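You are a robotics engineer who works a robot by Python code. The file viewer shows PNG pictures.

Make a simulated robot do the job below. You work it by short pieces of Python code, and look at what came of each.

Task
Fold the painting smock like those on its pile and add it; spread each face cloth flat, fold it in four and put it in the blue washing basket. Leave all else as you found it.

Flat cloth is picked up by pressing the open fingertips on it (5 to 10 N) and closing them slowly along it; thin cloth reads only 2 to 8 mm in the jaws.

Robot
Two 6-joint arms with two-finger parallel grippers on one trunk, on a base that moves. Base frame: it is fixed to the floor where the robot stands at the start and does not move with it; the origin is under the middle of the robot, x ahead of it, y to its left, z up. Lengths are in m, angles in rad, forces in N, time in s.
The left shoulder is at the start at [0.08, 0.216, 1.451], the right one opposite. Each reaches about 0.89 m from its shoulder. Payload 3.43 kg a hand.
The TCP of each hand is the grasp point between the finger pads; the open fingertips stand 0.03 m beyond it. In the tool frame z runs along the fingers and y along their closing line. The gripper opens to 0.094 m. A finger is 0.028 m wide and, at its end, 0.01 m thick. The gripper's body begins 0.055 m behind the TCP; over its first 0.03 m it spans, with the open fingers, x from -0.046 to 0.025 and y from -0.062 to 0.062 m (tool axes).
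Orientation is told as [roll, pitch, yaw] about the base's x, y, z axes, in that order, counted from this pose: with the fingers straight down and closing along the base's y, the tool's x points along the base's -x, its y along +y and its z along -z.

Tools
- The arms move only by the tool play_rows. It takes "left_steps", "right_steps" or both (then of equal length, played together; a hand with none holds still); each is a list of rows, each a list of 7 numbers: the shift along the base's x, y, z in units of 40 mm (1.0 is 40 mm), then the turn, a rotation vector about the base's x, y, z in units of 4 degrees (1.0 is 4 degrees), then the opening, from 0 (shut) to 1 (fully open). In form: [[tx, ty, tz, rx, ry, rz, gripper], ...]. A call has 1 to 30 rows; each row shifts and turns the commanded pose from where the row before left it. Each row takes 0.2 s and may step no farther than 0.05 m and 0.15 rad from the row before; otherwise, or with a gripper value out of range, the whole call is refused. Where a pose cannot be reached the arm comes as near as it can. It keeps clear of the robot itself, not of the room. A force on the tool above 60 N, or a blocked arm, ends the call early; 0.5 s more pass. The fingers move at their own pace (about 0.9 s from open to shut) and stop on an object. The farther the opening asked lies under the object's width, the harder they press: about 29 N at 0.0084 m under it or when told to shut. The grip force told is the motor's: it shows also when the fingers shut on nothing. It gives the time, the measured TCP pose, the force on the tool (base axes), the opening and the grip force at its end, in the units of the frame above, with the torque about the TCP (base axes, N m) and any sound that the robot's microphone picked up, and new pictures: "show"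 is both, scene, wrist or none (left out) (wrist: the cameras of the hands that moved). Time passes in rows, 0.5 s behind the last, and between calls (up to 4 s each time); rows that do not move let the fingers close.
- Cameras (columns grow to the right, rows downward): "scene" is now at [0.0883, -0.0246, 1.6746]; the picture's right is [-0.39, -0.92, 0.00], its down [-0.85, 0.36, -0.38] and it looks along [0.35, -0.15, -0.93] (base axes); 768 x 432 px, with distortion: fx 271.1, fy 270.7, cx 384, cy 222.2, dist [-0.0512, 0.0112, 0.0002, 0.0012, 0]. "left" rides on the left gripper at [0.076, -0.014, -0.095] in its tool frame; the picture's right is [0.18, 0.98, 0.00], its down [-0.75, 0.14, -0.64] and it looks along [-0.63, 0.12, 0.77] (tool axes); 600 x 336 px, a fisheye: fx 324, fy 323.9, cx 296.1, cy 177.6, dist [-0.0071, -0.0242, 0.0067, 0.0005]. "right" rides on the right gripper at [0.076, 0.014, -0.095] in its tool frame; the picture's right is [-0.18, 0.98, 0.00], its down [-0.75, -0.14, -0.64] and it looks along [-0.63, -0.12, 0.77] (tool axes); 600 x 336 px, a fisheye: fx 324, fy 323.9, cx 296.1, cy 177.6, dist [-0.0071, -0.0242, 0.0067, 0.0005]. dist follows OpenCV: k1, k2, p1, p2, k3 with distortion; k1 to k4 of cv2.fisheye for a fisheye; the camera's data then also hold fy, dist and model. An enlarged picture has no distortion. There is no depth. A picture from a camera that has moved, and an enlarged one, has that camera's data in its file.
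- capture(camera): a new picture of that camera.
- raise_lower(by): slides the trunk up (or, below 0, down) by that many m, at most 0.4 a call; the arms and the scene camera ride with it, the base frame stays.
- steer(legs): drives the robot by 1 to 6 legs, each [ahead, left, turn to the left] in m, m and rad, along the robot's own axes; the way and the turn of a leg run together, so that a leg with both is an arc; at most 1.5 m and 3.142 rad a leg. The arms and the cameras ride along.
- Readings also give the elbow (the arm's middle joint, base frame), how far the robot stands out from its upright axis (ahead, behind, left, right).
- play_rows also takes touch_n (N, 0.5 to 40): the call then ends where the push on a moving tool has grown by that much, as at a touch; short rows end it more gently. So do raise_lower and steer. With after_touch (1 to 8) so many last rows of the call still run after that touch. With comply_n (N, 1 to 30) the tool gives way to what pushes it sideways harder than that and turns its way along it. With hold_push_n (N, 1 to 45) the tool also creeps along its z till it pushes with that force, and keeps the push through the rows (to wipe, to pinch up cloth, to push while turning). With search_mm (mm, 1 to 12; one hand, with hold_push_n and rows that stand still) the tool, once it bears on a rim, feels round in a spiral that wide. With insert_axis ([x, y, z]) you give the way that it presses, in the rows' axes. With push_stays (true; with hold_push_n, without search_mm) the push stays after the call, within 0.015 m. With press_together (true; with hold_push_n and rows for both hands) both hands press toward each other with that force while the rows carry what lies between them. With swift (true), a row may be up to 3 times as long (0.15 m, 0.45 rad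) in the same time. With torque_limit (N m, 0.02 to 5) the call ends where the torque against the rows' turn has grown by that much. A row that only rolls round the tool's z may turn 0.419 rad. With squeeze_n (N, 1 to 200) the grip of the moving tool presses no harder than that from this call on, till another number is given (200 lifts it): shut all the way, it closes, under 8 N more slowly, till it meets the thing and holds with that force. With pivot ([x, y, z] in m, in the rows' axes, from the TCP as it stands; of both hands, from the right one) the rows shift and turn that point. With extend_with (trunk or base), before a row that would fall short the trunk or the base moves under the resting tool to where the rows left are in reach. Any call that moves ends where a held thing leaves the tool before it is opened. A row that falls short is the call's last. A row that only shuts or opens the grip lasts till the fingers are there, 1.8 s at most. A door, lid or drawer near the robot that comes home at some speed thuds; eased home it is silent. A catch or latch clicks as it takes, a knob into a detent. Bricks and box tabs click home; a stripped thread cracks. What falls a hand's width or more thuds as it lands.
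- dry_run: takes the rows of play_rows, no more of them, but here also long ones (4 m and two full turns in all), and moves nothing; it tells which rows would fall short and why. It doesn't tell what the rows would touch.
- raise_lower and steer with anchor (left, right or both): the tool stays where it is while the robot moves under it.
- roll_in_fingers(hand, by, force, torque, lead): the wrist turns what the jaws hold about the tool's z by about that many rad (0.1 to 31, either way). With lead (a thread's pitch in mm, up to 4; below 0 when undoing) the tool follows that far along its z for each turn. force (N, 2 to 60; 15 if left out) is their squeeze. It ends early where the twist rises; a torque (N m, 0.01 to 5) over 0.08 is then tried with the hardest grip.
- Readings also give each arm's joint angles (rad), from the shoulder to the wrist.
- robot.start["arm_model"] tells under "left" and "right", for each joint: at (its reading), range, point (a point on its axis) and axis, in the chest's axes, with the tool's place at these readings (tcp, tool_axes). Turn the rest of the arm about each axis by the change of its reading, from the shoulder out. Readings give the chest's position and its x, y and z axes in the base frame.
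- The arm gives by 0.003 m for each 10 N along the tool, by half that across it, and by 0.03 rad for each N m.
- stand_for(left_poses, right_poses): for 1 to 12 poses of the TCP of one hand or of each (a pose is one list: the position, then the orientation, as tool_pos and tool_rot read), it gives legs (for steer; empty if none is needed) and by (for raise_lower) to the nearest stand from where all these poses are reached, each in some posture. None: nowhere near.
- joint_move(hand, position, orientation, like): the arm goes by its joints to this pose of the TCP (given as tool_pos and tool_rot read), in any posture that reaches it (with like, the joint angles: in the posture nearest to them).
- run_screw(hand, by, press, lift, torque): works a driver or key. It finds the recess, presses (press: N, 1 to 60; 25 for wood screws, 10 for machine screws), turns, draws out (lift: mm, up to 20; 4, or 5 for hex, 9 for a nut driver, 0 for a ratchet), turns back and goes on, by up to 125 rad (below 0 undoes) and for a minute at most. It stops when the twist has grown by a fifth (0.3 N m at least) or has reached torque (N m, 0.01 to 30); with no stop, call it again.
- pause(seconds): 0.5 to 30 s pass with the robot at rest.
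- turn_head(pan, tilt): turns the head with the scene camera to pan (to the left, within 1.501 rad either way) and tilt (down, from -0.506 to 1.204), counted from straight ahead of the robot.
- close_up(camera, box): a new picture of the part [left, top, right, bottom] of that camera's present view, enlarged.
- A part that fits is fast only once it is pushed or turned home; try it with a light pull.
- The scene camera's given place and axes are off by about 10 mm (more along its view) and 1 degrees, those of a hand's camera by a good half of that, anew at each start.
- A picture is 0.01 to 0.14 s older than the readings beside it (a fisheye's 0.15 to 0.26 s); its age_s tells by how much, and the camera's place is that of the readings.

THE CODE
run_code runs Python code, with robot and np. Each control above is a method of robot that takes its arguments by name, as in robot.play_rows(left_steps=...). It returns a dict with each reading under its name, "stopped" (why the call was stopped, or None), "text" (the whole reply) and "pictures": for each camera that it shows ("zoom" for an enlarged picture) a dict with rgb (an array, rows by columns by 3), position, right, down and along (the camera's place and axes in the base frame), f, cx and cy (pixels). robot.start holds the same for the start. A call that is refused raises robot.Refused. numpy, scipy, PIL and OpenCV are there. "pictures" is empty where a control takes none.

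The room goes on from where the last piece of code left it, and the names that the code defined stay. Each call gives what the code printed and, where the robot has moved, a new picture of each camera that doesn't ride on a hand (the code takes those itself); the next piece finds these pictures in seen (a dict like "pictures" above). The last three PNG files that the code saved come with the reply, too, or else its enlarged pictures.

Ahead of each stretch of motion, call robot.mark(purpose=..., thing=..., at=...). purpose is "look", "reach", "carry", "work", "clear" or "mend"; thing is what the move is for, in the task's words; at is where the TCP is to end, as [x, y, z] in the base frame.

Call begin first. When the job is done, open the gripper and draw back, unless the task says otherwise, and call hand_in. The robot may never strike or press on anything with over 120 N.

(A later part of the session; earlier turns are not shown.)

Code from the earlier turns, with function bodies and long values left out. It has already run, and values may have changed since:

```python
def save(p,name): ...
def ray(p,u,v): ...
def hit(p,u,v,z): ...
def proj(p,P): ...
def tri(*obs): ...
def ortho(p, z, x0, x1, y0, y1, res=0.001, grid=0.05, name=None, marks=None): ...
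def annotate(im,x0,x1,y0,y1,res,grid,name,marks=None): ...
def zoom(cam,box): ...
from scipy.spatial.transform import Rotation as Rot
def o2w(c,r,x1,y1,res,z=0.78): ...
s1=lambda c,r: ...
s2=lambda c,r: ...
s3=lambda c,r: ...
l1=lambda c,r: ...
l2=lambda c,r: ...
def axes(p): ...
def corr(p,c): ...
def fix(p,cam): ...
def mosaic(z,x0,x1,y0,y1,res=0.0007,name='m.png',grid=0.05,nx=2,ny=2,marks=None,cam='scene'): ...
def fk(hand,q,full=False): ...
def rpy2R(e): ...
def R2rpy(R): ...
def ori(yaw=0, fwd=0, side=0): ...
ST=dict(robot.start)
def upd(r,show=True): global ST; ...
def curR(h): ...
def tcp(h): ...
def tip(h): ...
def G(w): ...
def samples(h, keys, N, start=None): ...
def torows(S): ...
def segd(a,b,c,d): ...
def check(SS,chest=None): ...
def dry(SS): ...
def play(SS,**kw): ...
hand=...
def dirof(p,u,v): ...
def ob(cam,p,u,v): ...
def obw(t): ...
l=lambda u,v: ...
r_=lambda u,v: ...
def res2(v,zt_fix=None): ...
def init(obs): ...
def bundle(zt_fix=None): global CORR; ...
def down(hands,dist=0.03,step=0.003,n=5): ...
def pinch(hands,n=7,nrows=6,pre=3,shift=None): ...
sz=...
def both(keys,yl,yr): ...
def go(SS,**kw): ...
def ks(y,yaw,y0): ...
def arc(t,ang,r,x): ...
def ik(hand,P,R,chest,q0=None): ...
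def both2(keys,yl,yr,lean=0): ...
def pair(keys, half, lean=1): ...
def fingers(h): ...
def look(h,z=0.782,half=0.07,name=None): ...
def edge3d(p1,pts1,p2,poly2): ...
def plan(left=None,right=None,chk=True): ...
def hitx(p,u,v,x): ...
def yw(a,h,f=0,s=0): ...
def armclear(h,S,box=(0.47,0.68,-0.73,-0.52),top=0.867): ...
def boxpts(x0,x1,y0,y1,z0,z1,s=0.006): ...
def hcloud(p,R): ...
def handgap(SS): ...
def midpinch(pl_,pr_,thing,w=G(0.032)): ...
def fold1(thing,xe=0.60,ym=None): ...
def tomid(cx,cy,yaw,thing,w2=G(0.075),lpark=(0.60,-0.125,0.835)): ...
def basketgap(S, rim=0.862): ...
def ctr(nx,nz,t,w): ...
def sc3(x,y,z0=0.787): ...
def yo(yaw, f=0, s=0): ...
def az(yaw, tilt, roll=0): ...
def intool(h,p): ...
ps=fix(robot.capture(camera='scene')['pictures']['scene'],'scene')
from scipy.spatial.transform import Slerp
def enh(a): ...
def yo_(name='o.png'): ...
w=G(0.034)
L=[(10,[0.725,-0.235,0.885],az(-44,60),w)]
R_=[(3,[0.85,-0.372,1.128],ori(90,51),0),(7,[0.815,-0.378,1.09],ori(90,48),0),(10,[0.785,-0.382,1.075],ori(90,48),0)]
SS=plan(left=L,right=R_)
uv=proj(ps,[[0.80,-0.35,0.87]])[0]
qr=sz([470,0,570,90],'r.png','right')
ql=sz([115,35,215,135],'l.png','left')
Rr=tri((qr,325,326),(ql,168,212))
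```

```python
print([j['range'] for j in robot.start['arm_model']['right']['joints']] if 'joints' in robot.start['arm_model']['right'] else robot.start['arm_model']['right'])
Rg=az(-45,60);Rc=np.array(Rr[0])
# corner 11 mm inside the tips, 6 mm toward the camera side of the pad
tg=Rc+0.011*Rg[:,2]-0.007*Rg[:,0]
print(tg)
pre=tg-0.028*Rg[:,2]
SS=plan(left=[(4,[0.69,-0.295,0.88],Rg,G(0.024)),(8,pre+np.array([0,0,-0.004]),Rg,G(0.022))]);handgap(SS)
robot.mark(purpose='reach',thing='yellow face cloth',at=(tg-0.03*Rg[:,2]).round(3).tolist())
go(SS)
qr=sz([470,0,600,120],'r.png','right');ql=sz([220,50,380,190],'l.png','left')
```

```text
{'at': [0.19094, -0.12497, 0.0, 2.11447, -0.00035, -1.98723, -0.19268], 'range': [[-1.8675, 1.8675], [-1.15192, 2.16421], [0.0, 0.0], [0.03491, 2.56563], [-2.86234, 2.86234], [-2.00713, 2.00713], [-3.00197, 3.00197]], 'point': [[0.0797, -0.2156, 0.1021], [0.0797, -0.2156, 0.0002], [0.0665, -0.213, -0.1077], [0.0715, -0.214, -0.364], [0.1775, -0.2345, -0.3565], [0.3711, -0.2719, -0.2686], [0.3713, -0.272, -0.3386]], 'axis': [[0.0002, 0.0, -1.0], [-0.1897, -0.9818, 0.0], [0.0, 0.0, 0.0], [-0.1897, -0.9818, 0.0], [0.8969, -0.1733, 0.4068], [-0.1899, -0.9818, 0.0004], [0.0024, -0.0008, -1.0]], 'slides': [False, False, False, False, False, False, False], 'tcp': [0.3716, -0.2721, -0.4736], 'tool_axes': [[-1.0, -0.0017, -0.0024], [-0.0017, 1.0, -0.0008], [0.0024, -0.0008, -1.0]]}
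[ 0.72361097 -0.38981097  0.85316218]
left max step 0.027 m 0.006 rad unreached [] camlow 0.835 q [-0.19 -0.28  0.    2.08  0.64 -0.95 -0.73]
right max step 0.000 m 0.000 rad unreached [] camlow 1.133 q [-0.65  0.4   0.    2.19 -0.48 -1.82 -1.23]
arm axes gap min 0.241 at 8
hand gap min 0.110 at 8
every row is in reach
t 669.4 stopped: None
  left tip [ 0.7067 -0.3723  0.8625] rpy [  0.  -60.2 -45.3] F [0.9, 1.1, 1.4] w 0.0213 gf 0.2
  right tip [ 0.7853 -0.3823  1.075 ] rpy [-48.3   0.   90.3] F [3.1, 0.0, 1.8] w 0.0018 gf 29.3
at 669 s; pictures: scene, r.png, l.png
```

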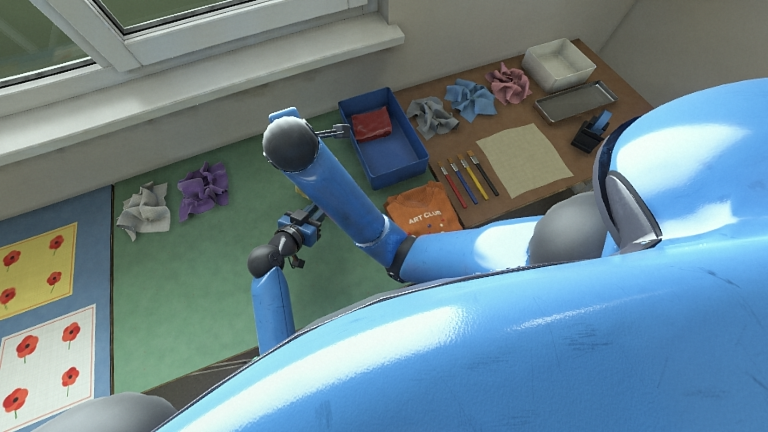

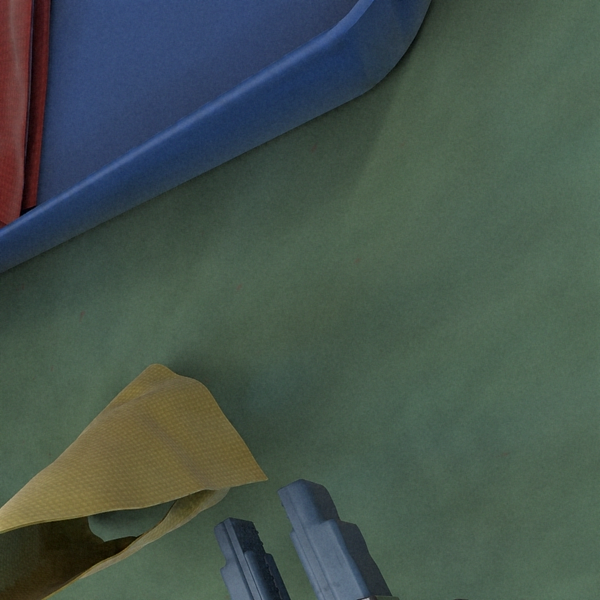

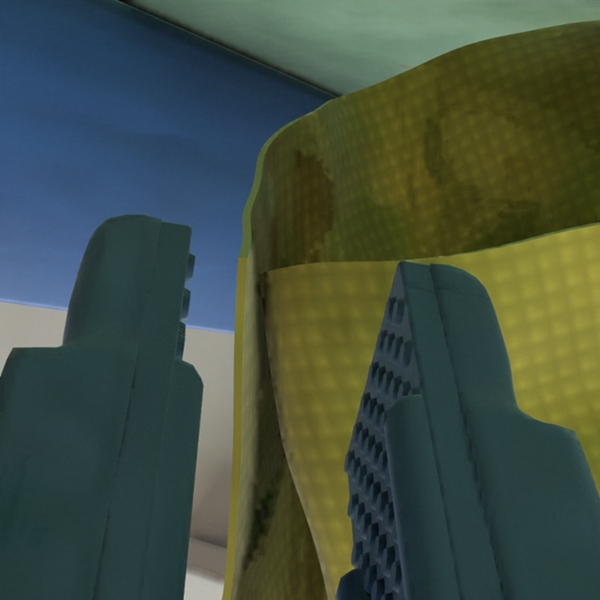

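```python
a=tri((ql,242,258),(qr,268,479));print(a,intool('left',a[0]))
b=tri((ql,268,272),(qr,229,489));print(b,intool('left',b[0]))
print(proj(qr,fingers('left')))
```

```text
(array([ 0.712 , -0.3834,  0.8522]), [0.0008, 0.0008]) [ 0.0032 -0.004   0.0152]
(array([ 0.7249, -0.3826,  0.8548]), [0.0067, 0.0067]) [-0.0033  0.0057  0.0213]
[[279.46388539 486.37379586]
 [234.53180914 511.7251017 ]
 [302.23702408 493.12361968]
 [257.36821901 516.61875878]]
at 669 s; pictures: none, as the robot has not moved
```

```python
R0=curR('left');t0=tip('left')
p1=t0+0.026*R0[:,2]-0.004*R0[:,1]-0.002*R0[:,0]
SS=plan(left=[(4,p1,R0,G(0.016)),(7,p1,R0,0),(8,p1,R0,0)])
play(SS)
qr=sz([470,0,600,120],'r.png','right');ql=sz([220,50,380,190],'l.png','left')
```

```text
left max step 0.009 m 0.000 rad unreached [] camlow 0.822 q [-0.25 -0.23  0.    2.    0.61 -0.89 -0.71]
right max step 0.000 m 0.000 rad unreached [] camlow 1.133 q [-0.65  0.4   0.    2.19 -0.48 -1.82 -1.23]
arm axes gap min 0.241 at 4
t 671.8 stopped: None
  left tip [ 0.7208 -0.392   0.8522] rpy [  0.  -60.2 -45.3] F [1.4, 0.2, 1.8] w 0.0018 gf 28.9
  right tip [ 0.7853 -0.3823  1.075 ] rpy [-48.3   0.   90.3] F [3.2, 0.0, 2.0] w 0.0018 gf 29.0
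at 672 s; pictures: scene, r.png, l.png
```

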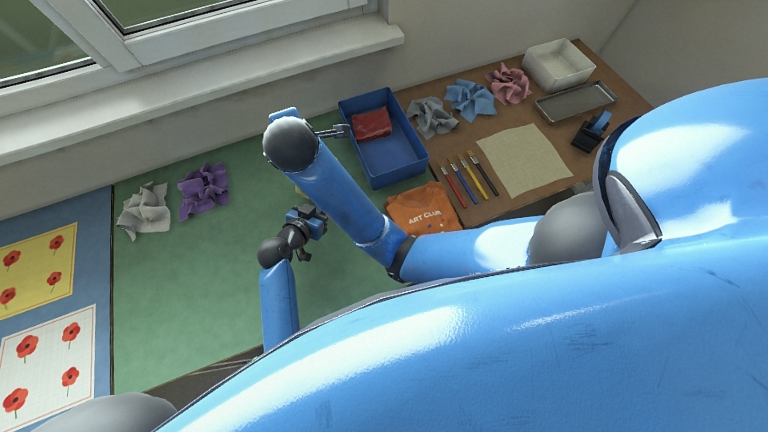

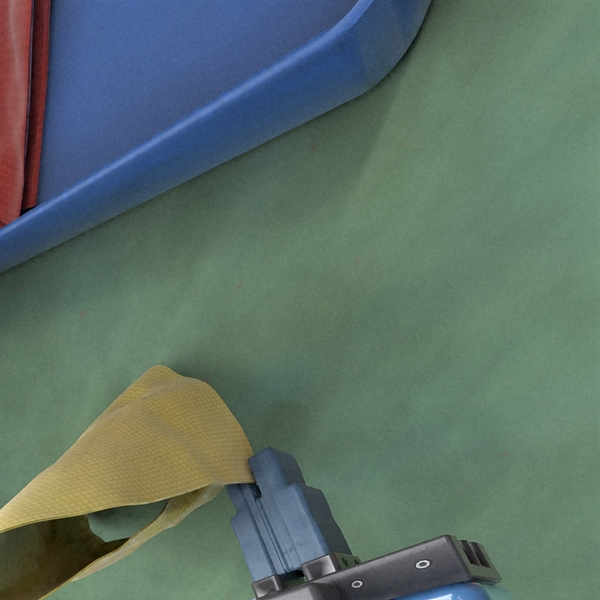

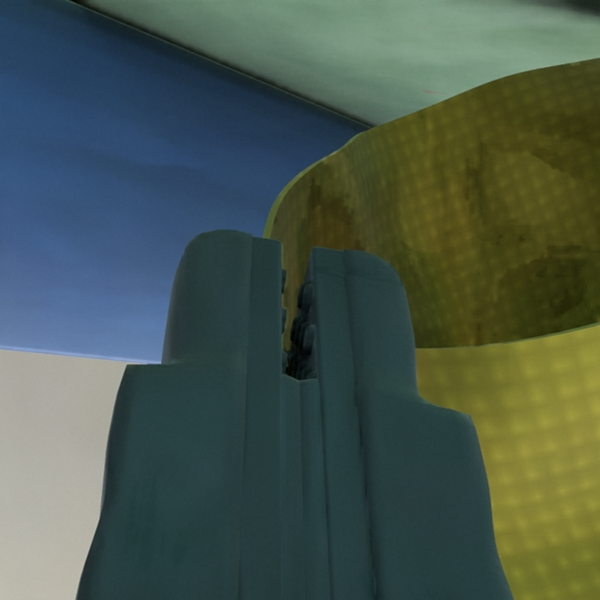

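```python
r0=tip('right');l0=tip('left');r1=np.array([0.855,-0.42,1.07])
sl=Slerp([0,1],Rot.from_matrix([curR('left'),ori(-90,45)]))
rel=[(-0.09,0.03,-0.205),(-0.09,0.10,-0.18),(-0.055,0.17,-0.13),(-0.02,0.212,-0.06),(0,0.224,0)]
L=[];R_=[]
for t,s,d,so in zip((5,10,15,20,24),(0.17,0.4,0.64,0.86,1),rel,(0.03,0.2,0.5,0.82,1)):
    rr=r0+(r1-r0)*s+np.array([0,0,0.025*np.sin(np.pi*s)]);d=np.array(d);d=d/np.linalg.norm(d)*0.225
    L.append((t,rr+d,sl(so).as_matrix(),0));R_.append((t,rr,ori(90-180*s,48-3*s+2*np.sin(np.pi*s)),0))
SS=plan(left=L,right=R_);handgap(SS)
r=dry(SS)
```

```text
left max step 0.001 m 0.006 rad unreached [] camlow 0.823 q [-0.04  0.41  0.    2.18 -0.03 -1.81 -1.55]
right max step 0.000 m 0.141 rad unreached [(351, 3), (352, 26), (353, 48), (354, 69), (355, 89), (356, 107), (357, 124), (358, 139), (359, 153), (360, 165), (361, 175), (362, 184), (363, 191), (364, 198), (365, 203), (366, 207), (367, 210), (368, 212), (369, 214), (370, 215), (371, 215)] camlow 1.081 q [-0.57  0.09  0.    1.72 -1.47 -0.58 -2.99]
arm axes gap min 0.156 at 359
hand gap min 0.062 at 363
every row is in reach
at 672 s; pictures: scene
```

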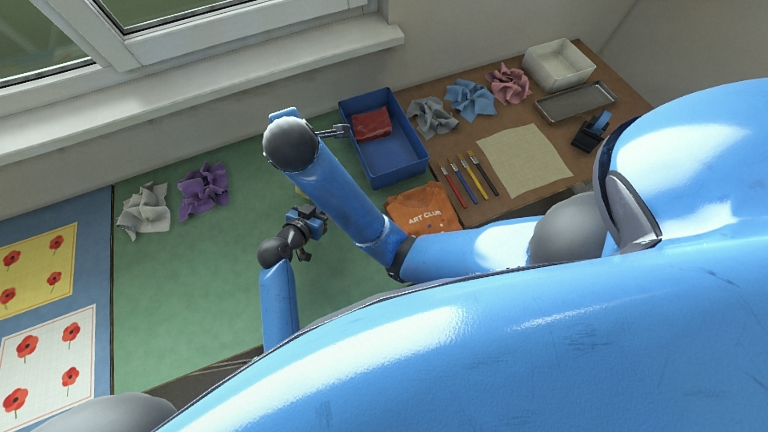

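```python
from scipy.interpolate import PchipInterpolator
SL=plan(left=L,chk=False)['left'] if False else None
N=25
tt=np.array([0,5,10,15,20,25])
sf=PchipInterpolator(tt,[0,0.17,0.39,0.61,0.83,1]);sof=PchipInterpolator(tt,[0,0.03,0.2,0.5,0.82,1])
relf=PchipInterpolator(tt,np.array([l0-r0]+rel));nf=PchipInterpolator(tt,[np.linalg.norm(l0-r0),.226,.225,.225,.225,.224])
SL=[(l0,curR('left'),0)];SR=[(r0,curR('right'),0)]
for t in range(1,N+1):
    s=float(sf(t));rr=r0+(r1-r0)*s+np.array([0,0,0.025*np.sin(np.pi*s)]);d=relf(t);d=d/np.linalg.norm(d)*nf(t)
    SL.append((rr+d,sl(min(1,float(sof(t)))).as_matrix(),0));SR.append((rr,ori(90-180*s,48-3*s+2*np.sin(np.pi*s)),0))
SS=dict(left=SL,right=SR);handgap(SS)
for h in SS:
    rw=np.array(torows(SS[h]));print(h,len(rw),np.linalg.norm(rw[:,:3],axis=1).max()*.04,np.radians(np.linalg.norm(rw[:,3:6],axis=1).max()*4))
r=dry(SS)
```

```text
hand gap min 0.064 at 25
left 25 0.01987833150679471 0.08666526555755193
right 25 0.004429255021717451 0.14398977462158713
every row is in reach
at 672 s; pictures: scene
```

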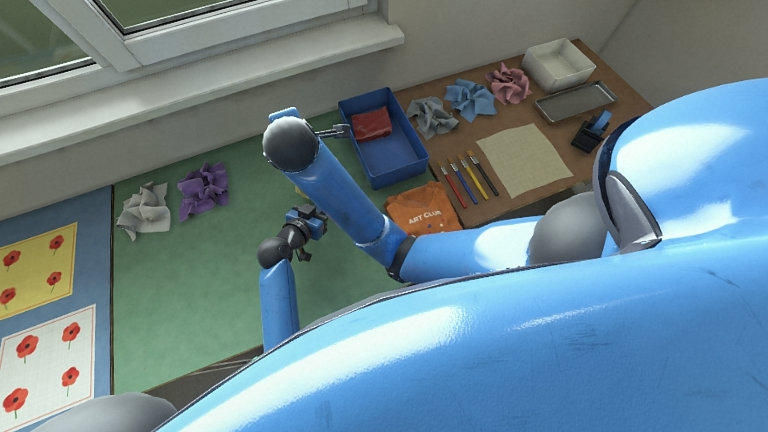

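```python
robot.mark(purpose='work',thing='yellow face cloth',at=[0.834,-0.196,1.091])
play(SS)
print(ST['right_joint angles'])
qs=sz([195,95,345,205],'s.png')
pl=fix(hand('left',name='l.png'),'left');pr=fix(hand('right',name='r.png'),'right')
print(proj(qs,[tip('left'),tip('right')]))
```

```text
t 677.4 stopped: None
  left tip [ 0.8548 -0.1959  1.0701] rpy [ 45.1  -0.2 -89.9] F [-0.2, -0.7, -1.9] w 0.0018 gf 28.9
  right tip [ 0.8547 -0.4193  1.0698] rpy [ 44.9   0.1 -89.8] F [2.3, 2.5, 1.8] w 0.0018 gf 29.3
[-0.471, 0.497, 0.0, 2.018, -0.33, -1.777, 1.845]
[[131.27853124 175.63955958]
 [506.14417812  55.7612853 ]]
at 678 s; pictures: scene, s.png, l.png, r.png
```

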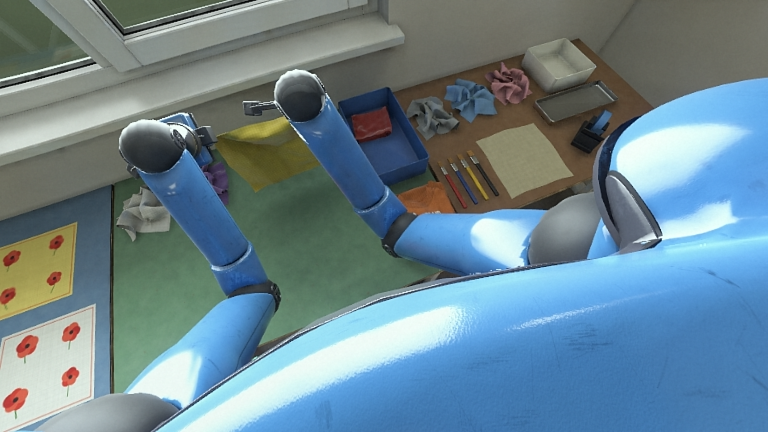

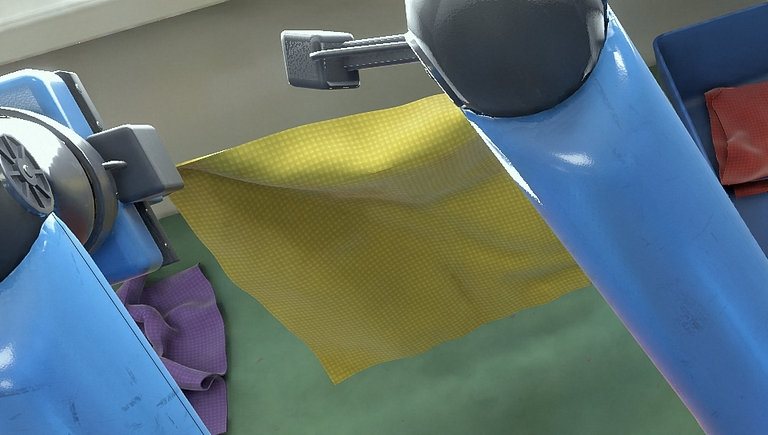

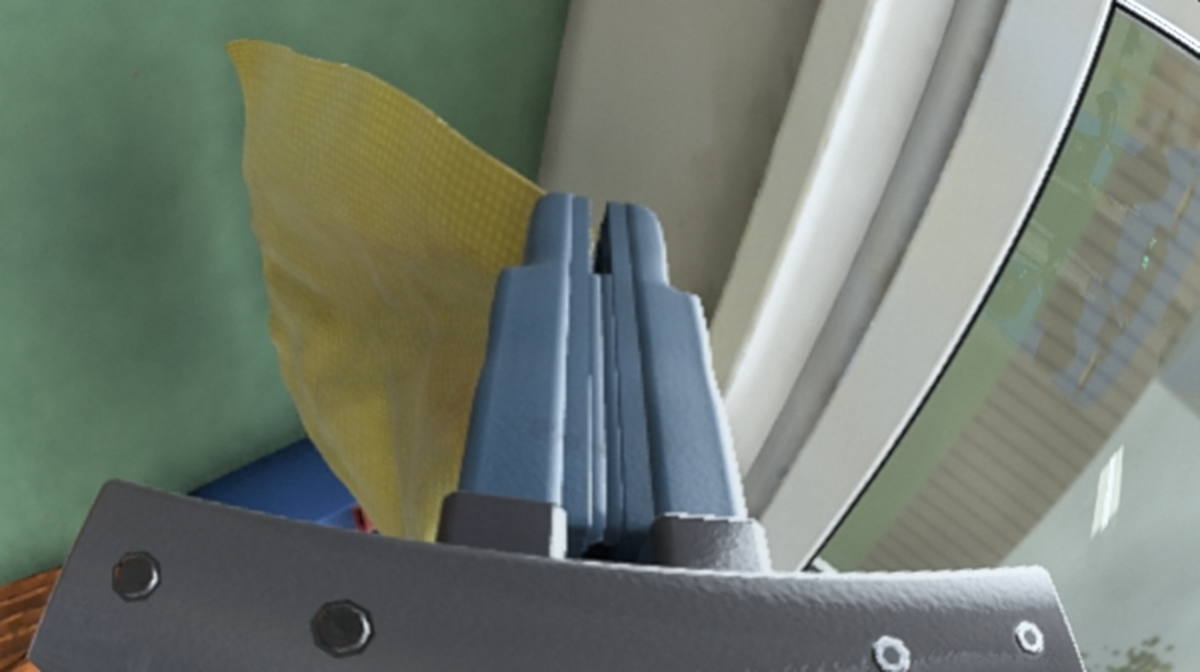

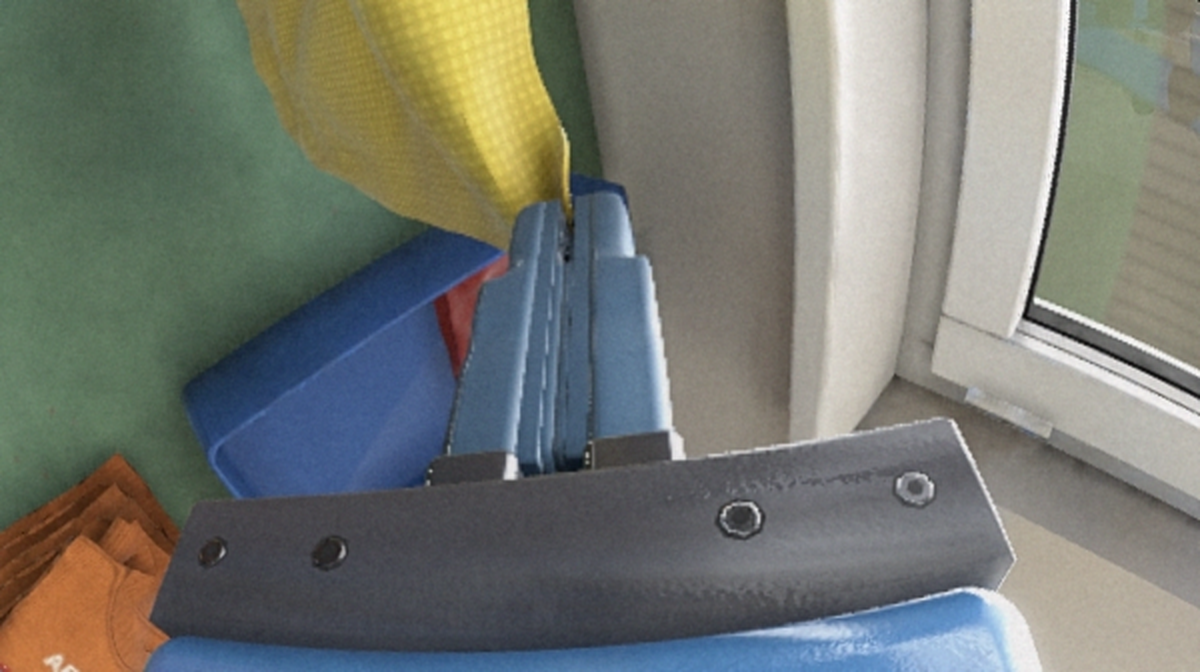

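```python
def both3(keys,yl,yr,ry=90):
    return dict(left=[(t,[x,yl+dy,z],ori(-90,f),g) for t,x,dy,z,f,g in keys],right=[(t,[x,yr+dy,z],ori(ry,f),g) for t,x,dy,z,f,g in keys])
yl,yr=-0.188,-0.421
SS=plan(**both3([(3,.85,0,1.04,45,0),(8,.772,0,.952,45,0),(13,.672,0,.853,42,0),(16,.612,0,.818,40,0),(19,.578,0,.815,39,0)],yl,yr,-90));handgap(SS)
robot.mark(purpose='work',thing='yellow face cloth',at=[0.559,yr,0.838])
go(SS)
im,zz=mosaic(0.782,0.50,0.92,-0.50,-0.10,0.0006,'m.png',0.05)
pl=fix(hand('left',name='l.png'),'left');pr=fix(hand('right',name='r.png'),'right')
```

```text
left max step 0.029 m 0.014 rad unreached [] camlow 0.887 q [-0.07 -0.69  0.    2.38 -0.05 -1.01 -1.49]
right max step 0.029 m 0.014 rad unreached [] camlow 0.887 q [-1.02 -0.36  0.    2.2  -0.57 -1.46  2.54]
arm axes gap min 0.224 at 0
hand gap min 0.064 at 0
every row is in reach
t 682.7 stopped: None
  left tip [ 0.5775 -0.1884  0.8148] rpy [ 39.3   0.  -89.8] F [2.1, -1.0, 0.3] w 0.0018 gf 29.1
  right tip [ 0.5783 -0.4213  0.8152] rpy [ 39.2   0.2 -90. ] F [1.5, 1.0, 0.4] w 0.0018 gf 29.2
at 683 s; pictures: scene, m.png, l.png, r.png
```

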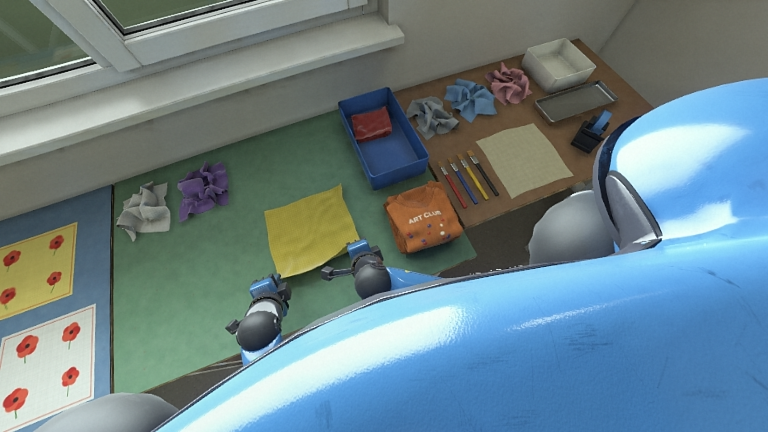

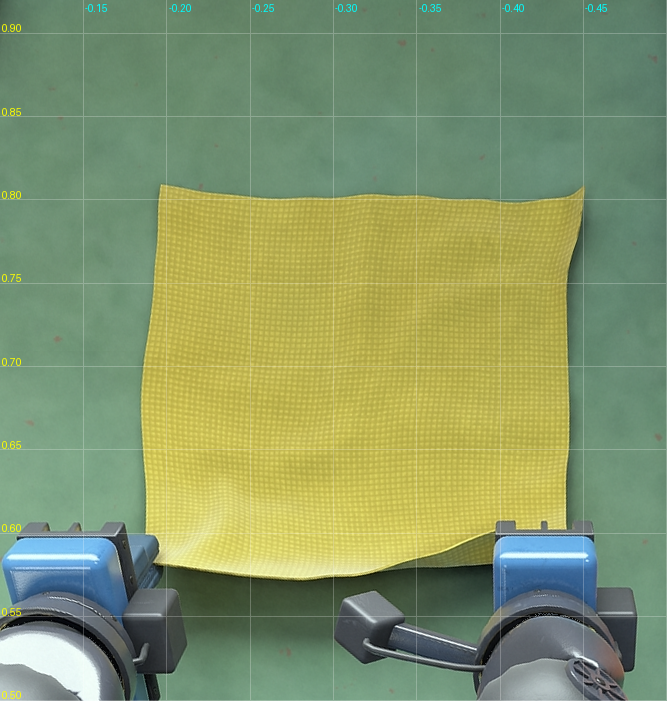

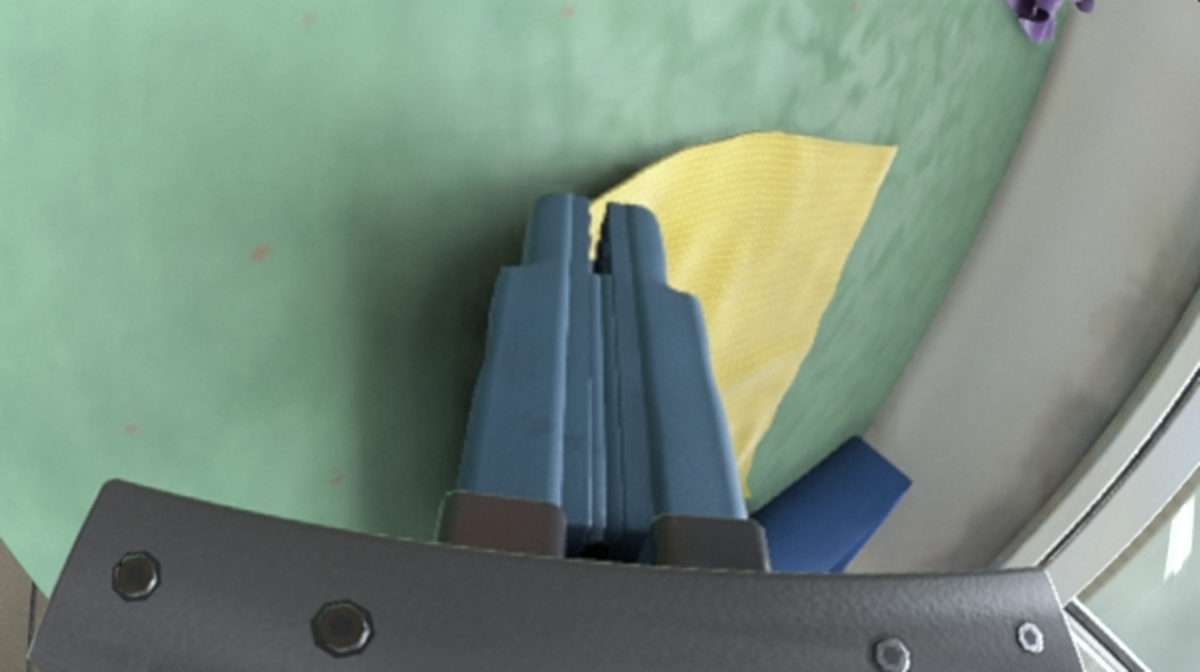

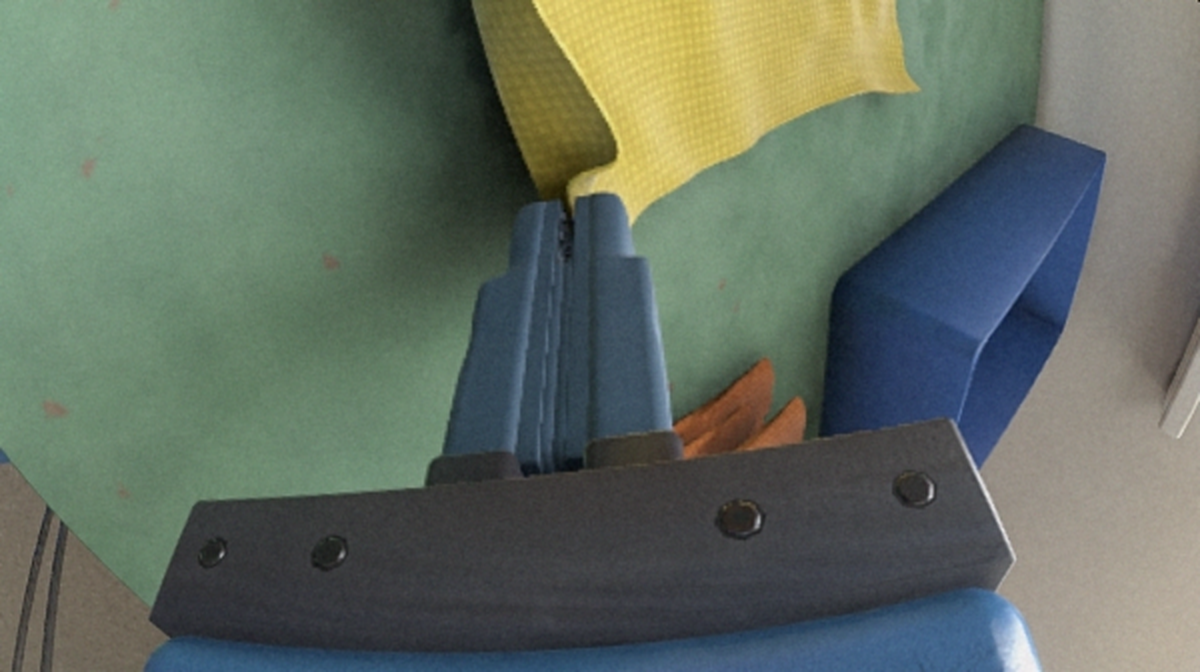

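```python
w=G(0.022)
SS=plan(left=[(3,[0.574,yl+0.003,0.813],ori(-90,38),0),(5,[0.571,yl+0.003,0.812],ori(-90,37),w),(9,[0.546,yl+0.002,0.815],ori(-90,31),w)],
        right=[(3,[0.570,yr-0.009,0.812],ori(-90,37,10),0),(5,[0.566,yr-0.009,0.811],ori(-90,36,10),w),(9,[0.546,yr-0.007,0.815],ori(-90,31,6),w)])
print(min(np.linalg.norm(hcloud(*s[:2])-np.clip(hcloud(*s[:2]),[0.48,-0.72,0.78],[0.67,-0.535,0.867]),axis=1).min() for s in SS['right']))
robot.mark(purpose='clear',thing='yellow face cloth',at=[0.531,yr-0.01,0.84])
go(SS)
im,zz=mosaic(0.782,0.50,0.86,-0.48,-0.12,0.0005,'m.png',0.05)
pl=fix(hand('left',name='l.png'),'left');pr=fix(hand('right',name='r.png'),'right')
```

```text
left max step 0.008 m 0.035 rad unreached [] camlow 0.886 q [-0.06 -0.71  0.    2.44 -0.03 -1.19 -1.51]
right max step 0.007 m 0.082 rad unreached [] camlow 0.887 q [-0.96 -0.44  0.    2.3  -0.37 -1.46  2.49]
arm axes gap min 0.233 at 0
0.03297952469289482
every row is in reach
t 684.9 stopped: None
  left tip [ 0.5465 -0.1859  0.8151] rpy [ 31.    0.1 -90.1] F [-0.9, -0.4, 1.0] w 0.0218 gf 0.1
  right tip [ 0.5455 -0.428   0.8152] rpy [ 31.4   5.6 -88.2] F [2.3, 0.9, 2.7] w 0.0218 gf 0.0
at 685 s; pictures: scene, m.png, l.png, r.png
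```

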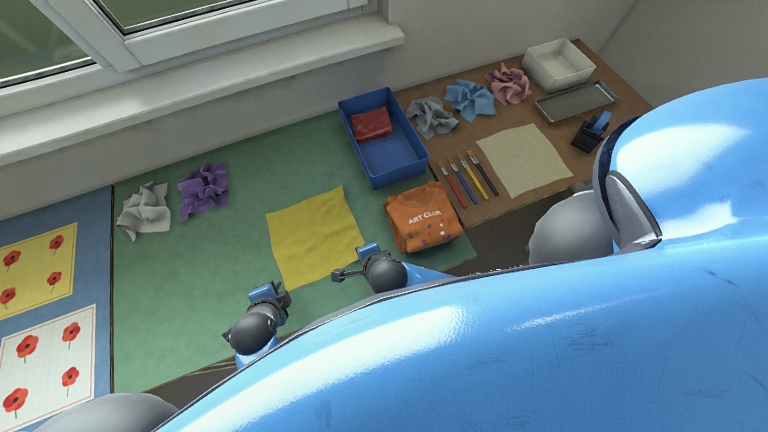

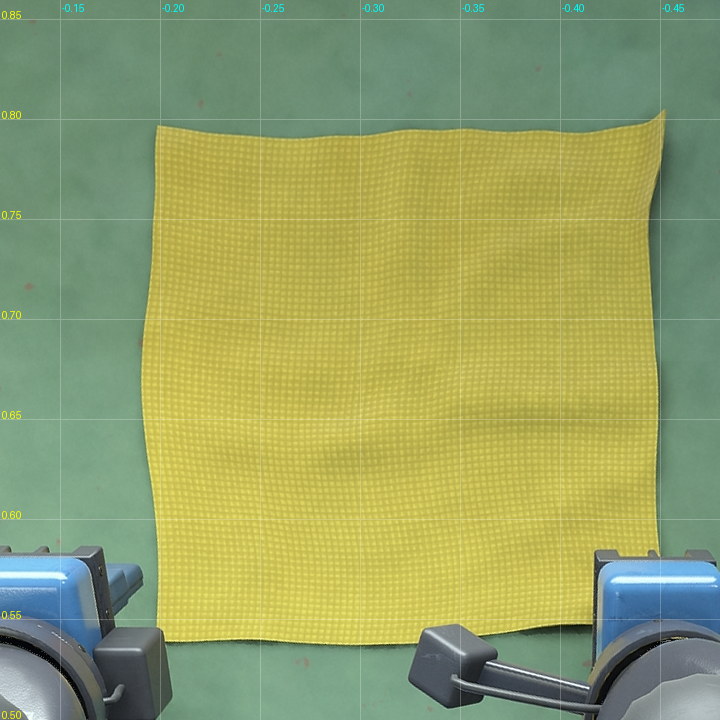

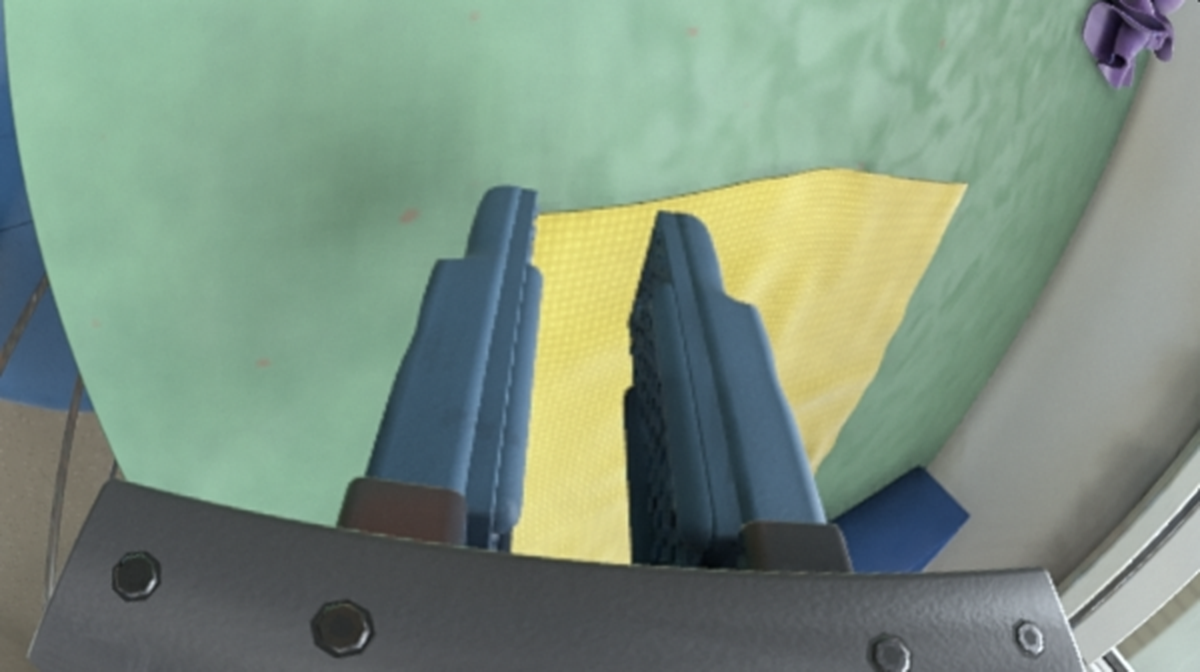

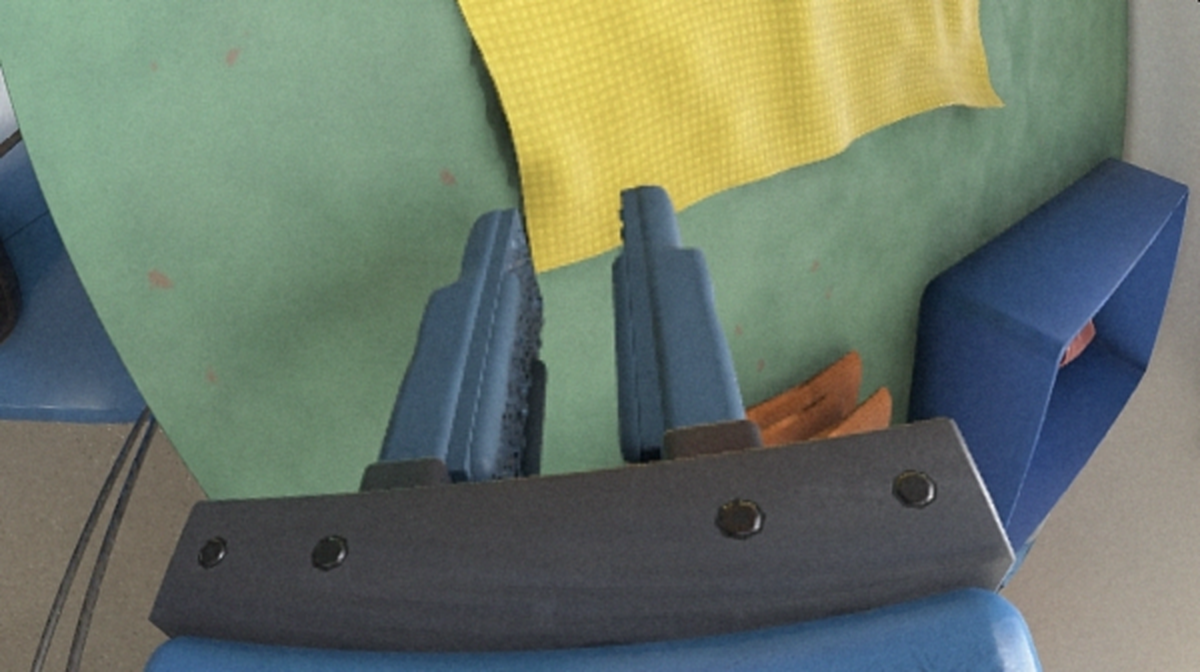

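```python
print(hit(pr,269,136.5,0.782))
def yw2(a,h,f=0,ry=90): return Rot.from_euler('z',a,degrees=True).as_matrix()@ori(-90 if h=='left' else ry,f)
def midpinch2(pl_,pr_,thing,ry=90,w=G(0.032)):
    pl_=np.array(pl_);pr_=np.array(pr_);d=pl_-pr_;a=-np.degrees(np.arctan2(d[0],d[1]))
    K={}
    for h,p in(('left',pl_),('right',pr_)):
        t0=tip(h);m=t0[:2]+0.62*(p-t0[:2])
        K[h]=[(5,[*m,0.817],yw2(a*0.7,h,12,ry),w),(8,[p[0]-0.002,p[1],0.797],yw2(a,h,2,ry),w),(10,[*p,0.7845],yw2(a,h,0,ry),w)]
    SS=plan(**K);handgap(SS)
    robot.mark(purpose='reach',thing=thing,at=[*pr_.round(3).tolist(),0.811])
    go(SS)
    pinch(['left','right'],n=7,nrows=5,pre=2)
def fold2(thing,xe=0.605,ym=None,ry=90):
    l,r_=tip('left'),tip('right');c=(l+r_)/2;d=l-r_;a=-np.degrees(np.arctan2(d[0],d[1]));half=np.linalg.norm(d[:2])/2+0.0012
    ym=c[1] if ym is None else ym
    keys=[(3,c[0]+0.006,c[1],0.812,a*0.85,7,0),(7,c[0]+0.043,(c[1]+ym)/2,0.875,a*0.5,20,0),(12,xe+0.157,ym,0.928,0,32,0),
          (16,xe+0.137,ym,0.900,0,36,0),(20,xe+0.077,ym,0.838,0,42,0),(23,xe+0.03,ym,0.801,0,42,0),(26,xe,ym,0.7925,0,40,0)]
    out={'left':[],'right':[]}
    for t,x,y,z,yaw,f,g in keys:
        Rz=Rot.from_euler('z',yaw,degrees=True).as_matrix()
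        for h,s in(('left',1),('right',-1)): out[h].append((t,np.array([x,y,z])+Rz@[0,s*half,0],yw2(yaw,h,f,ry),g))
    SS=plan(**out);handgap(SS)
    robot.mark(purpose='work',thing=thing,at=[round(xe-0.019,3),round(float(ym-half),3),0.815])
    go(SS)
midpinch2((0.6675,-0.206),(0.671,-0.429),'yellow face cloth',ry=-90)
ql=sz([200,40,400,170],'l.png','left');qr=sz([200,40,400,170],'r.png','right')
```

```text
[ 0.54589436 -0.44641995  0.782     ]
left max step 0.023 m 0.087 rad unreached [] camlow 0.884 q [-0.07  0.02  0.    1.91  0.   -1.94 -1.48]
right max step 0.023 m 0.092 rad unreached [] camlow 0.884 q [-0.47  0.15  0.    1.76  0.   -1.91  2.03]
arm axes gap min 0.223 at 8
hand gap min 0.063 at 8
every row is in reach
t 687.3 stopped: None
  left tip [ 0.6674 -0.2062  0.7846] rpy [ -0.2  -0.2 -89.2] F [1.9, 0.4, 1.8] w 0.033 gf 0.1
  right tip [ 0.6718 -0.4296  0.784 ] rpy [ -0.2   0.1 -89.4] F [2.5, 0.5, 0.6] w 0.0328 gf 0.1
t 690.3 stopped: None
  left tip [ 0.6675 -0.2063  0.7815] rpy [  0.1  -0.1 -89.2] F [0.8, 0.5, 6.9] w 0.0021 gf 28.1
  right tip [ 0.6717 -0.429   0.7819] rpy [  0.2  -0.1 -89.4] F [1.3, 2.2, 6.9] w 0.0023 gf 27.5
at 690 s; pictures: scene, l.png, r.png
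```

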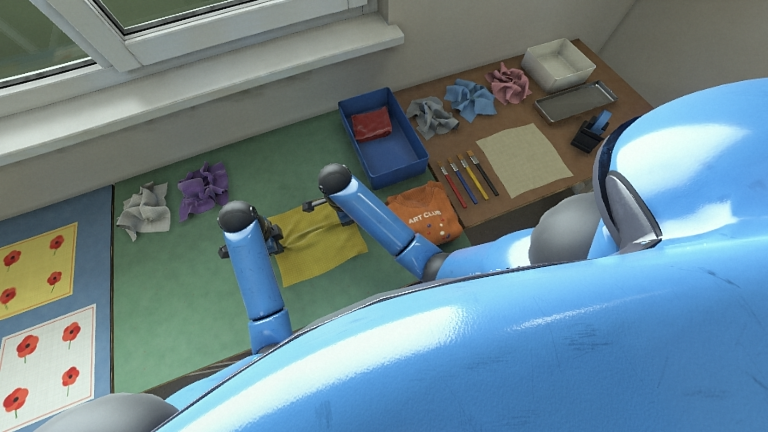

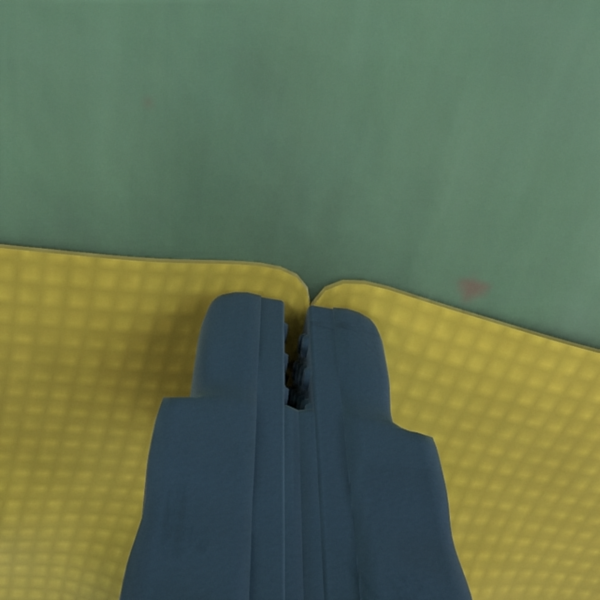

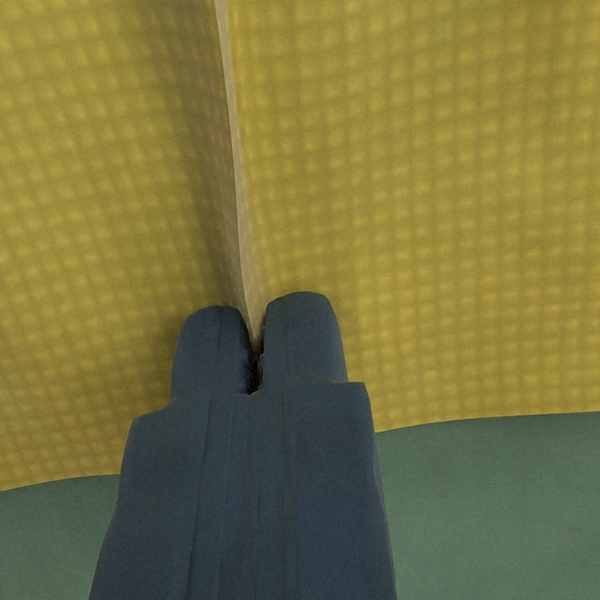

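```python
fold2('yellow face cloth',xe=0.605,ym=-0.30,ry=-90)
im,zz=mosaic(0.784,0.52,0.84,-0.48,-0.12,0.0005,'m.png',0.05)
pl=fix(hand('left',name='l.png'),'left');pr=fix(hand('right',name='r.png'),'right')
```

```text
left max step 0.025 m 0.060 rad unreached [] camlow 0.863 q [-0.05 -0.61  0.    2.26 -0.04 -0.96 -1.51]
right max step 0.025 m 0.061 rad unreached [] camlow 0.863 q [-0.95 -0.31  0.    2.08 -0.56 -1.36  2.52]
arm axes gap min 0.223 at 0
hand gap min 0.063 at 0
every row is in reach
t 696.0 stopped: None
  left tip [ 0.6049 -0.1868  0.7887] rpy [ 39.8   0.1 -89.9] F [2.4, -0.3, 2.5] w 0.0021 gf 28.2
  right tip [ 0.6043 -0.4127  0.7901] rpy [ 39.6  -0.3 -90. ] F [1.7, 0.4, 1.6] w 0.0023 gf 27.5
at 696 s; pictures: scene, m.png, l.png, r.png
```

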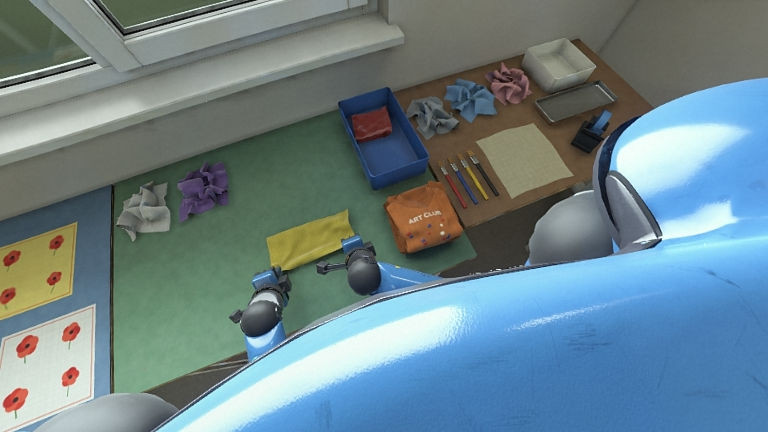

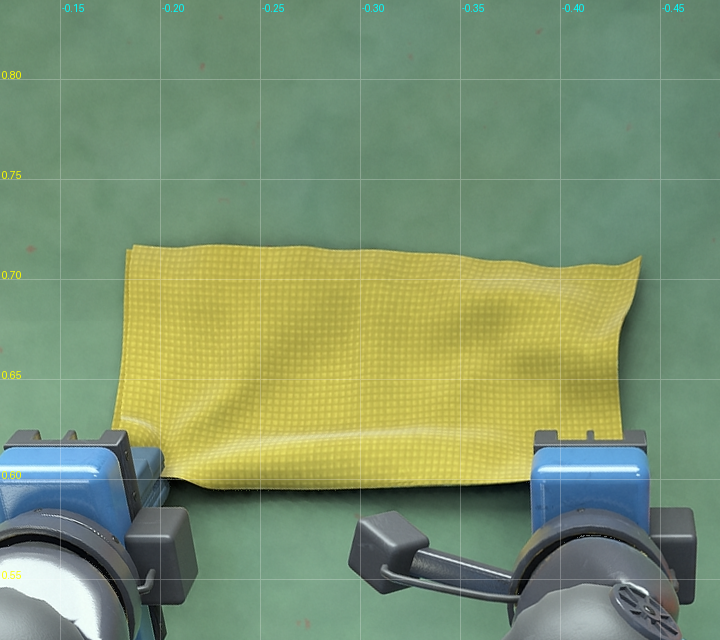

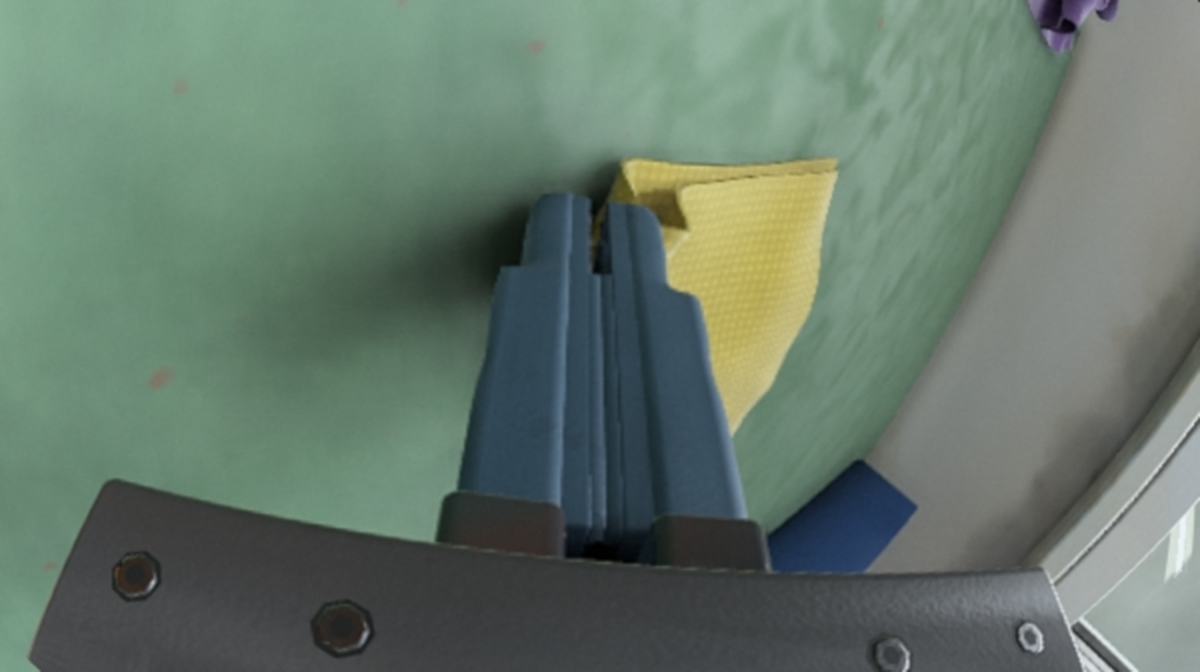

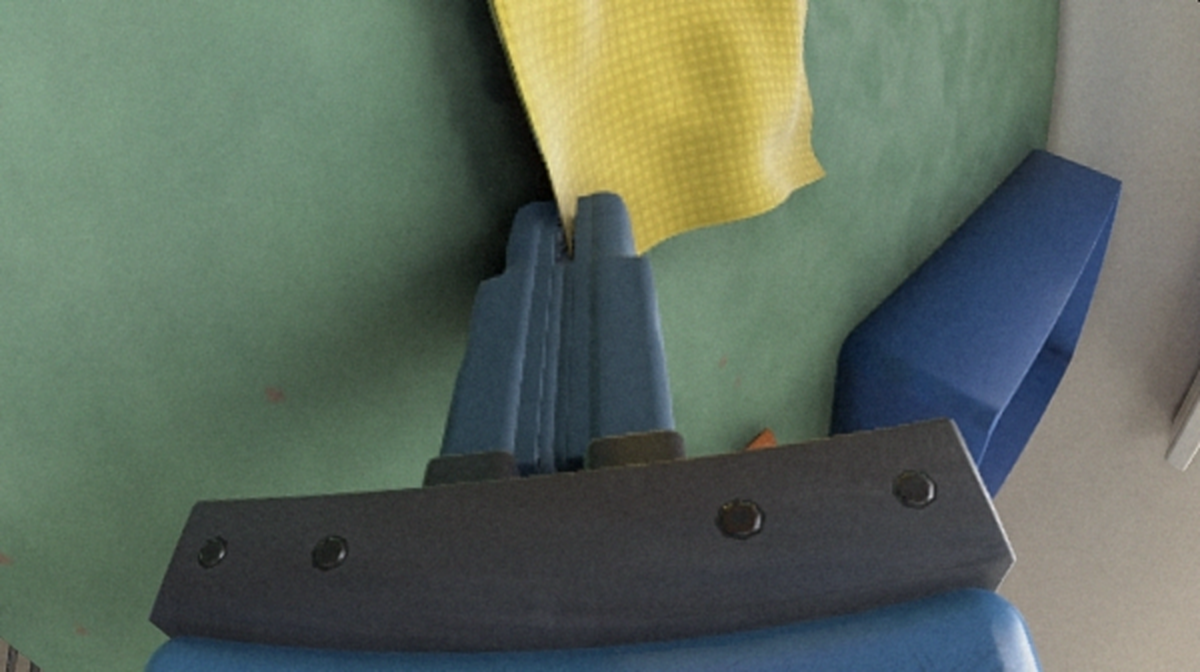

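```python
def tomid2(cx,cy,yaw,thing,ry=90,w2=G(0.078),lpark=(0.60,-0.115,0.835)):
    l,r_=tip('left'),tip('right');w=G(0.03);s=np.sign(ry)
    L=[(3,[l[0]-0.008,l[1],0.796],ori(-90,32),w),(5,[l[0]-0.026,l[1]+0.004,0.803],ori(-90,29),w),(10,[l[0]-0.022,(l[1]+2*lpark[1])/3,0.83],ori(-90,22),G(0.032)),(13,list(lpark),ori(-90,20),G(0.032))]
    R=[(3,[r_[0]-0.008,r_[1],0.796],ori(ry,32),w),(5,[r_[0]-0.026,r_[1],0.803],ori(ry,29),w),(9,[r_[0]-0.022,r_[1]+0.025,0.826],ori(66*s,19),w),
       (14,[cx-0.028,cy-0.028,0.822],ori(28*s,9),G(0.06)),(18,[cx-0.002,cy-0.002,0.802],ori(yaw+2*s,2.5),w2),(20,[cx,cy,0.7875],ori(yaw,0),w2)]
    SS=plan(left=L,right=R);handgap(SS)
    robot.mark(purpose='reach',thing=thing,at=[cx,cy,0.817])
    go(SS)
tomid2(0.651,-0.303,-2,'yellow face cloth',ry=-90)
im,zz=mosaic(0.784,0.52,0.84,-0.48,-0.12,0.0005,'m.png',0.05)
p=look('right',z=0.785,half=0.14)
```

```text
left max step 0.013 m 0.058 rad unreached [] camlow 0.860 q [ 0.3  -0.33  0.    2.37  0.1  -1.7  -1.84]
right max step 0.017 m 0.145 rad unreached [] camlow 0.861 q [-0.74  0.3   0.    1.56  0.   -1.86  0.77]
arm axes gap min 0.204 at 18
hand gap min 0.065 at 0
every row is in reach
t 700.4 stopped: None
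  left tip [ 0.5999 -0.1147  0.8352] rpy [ 19.7  -0.3 -90.1] F [-1.1, -2.7, -1.2] w 0.0299 gf 0.0
  right tip [ 0.6508 -0.3031  0.787 ] rpy [ 0.   0.2 -2.2] F [1.4, -0.1, -0.5] w 0.0785 gf 0.0
at 700 s; pictures: scene, m.png, or.png
```

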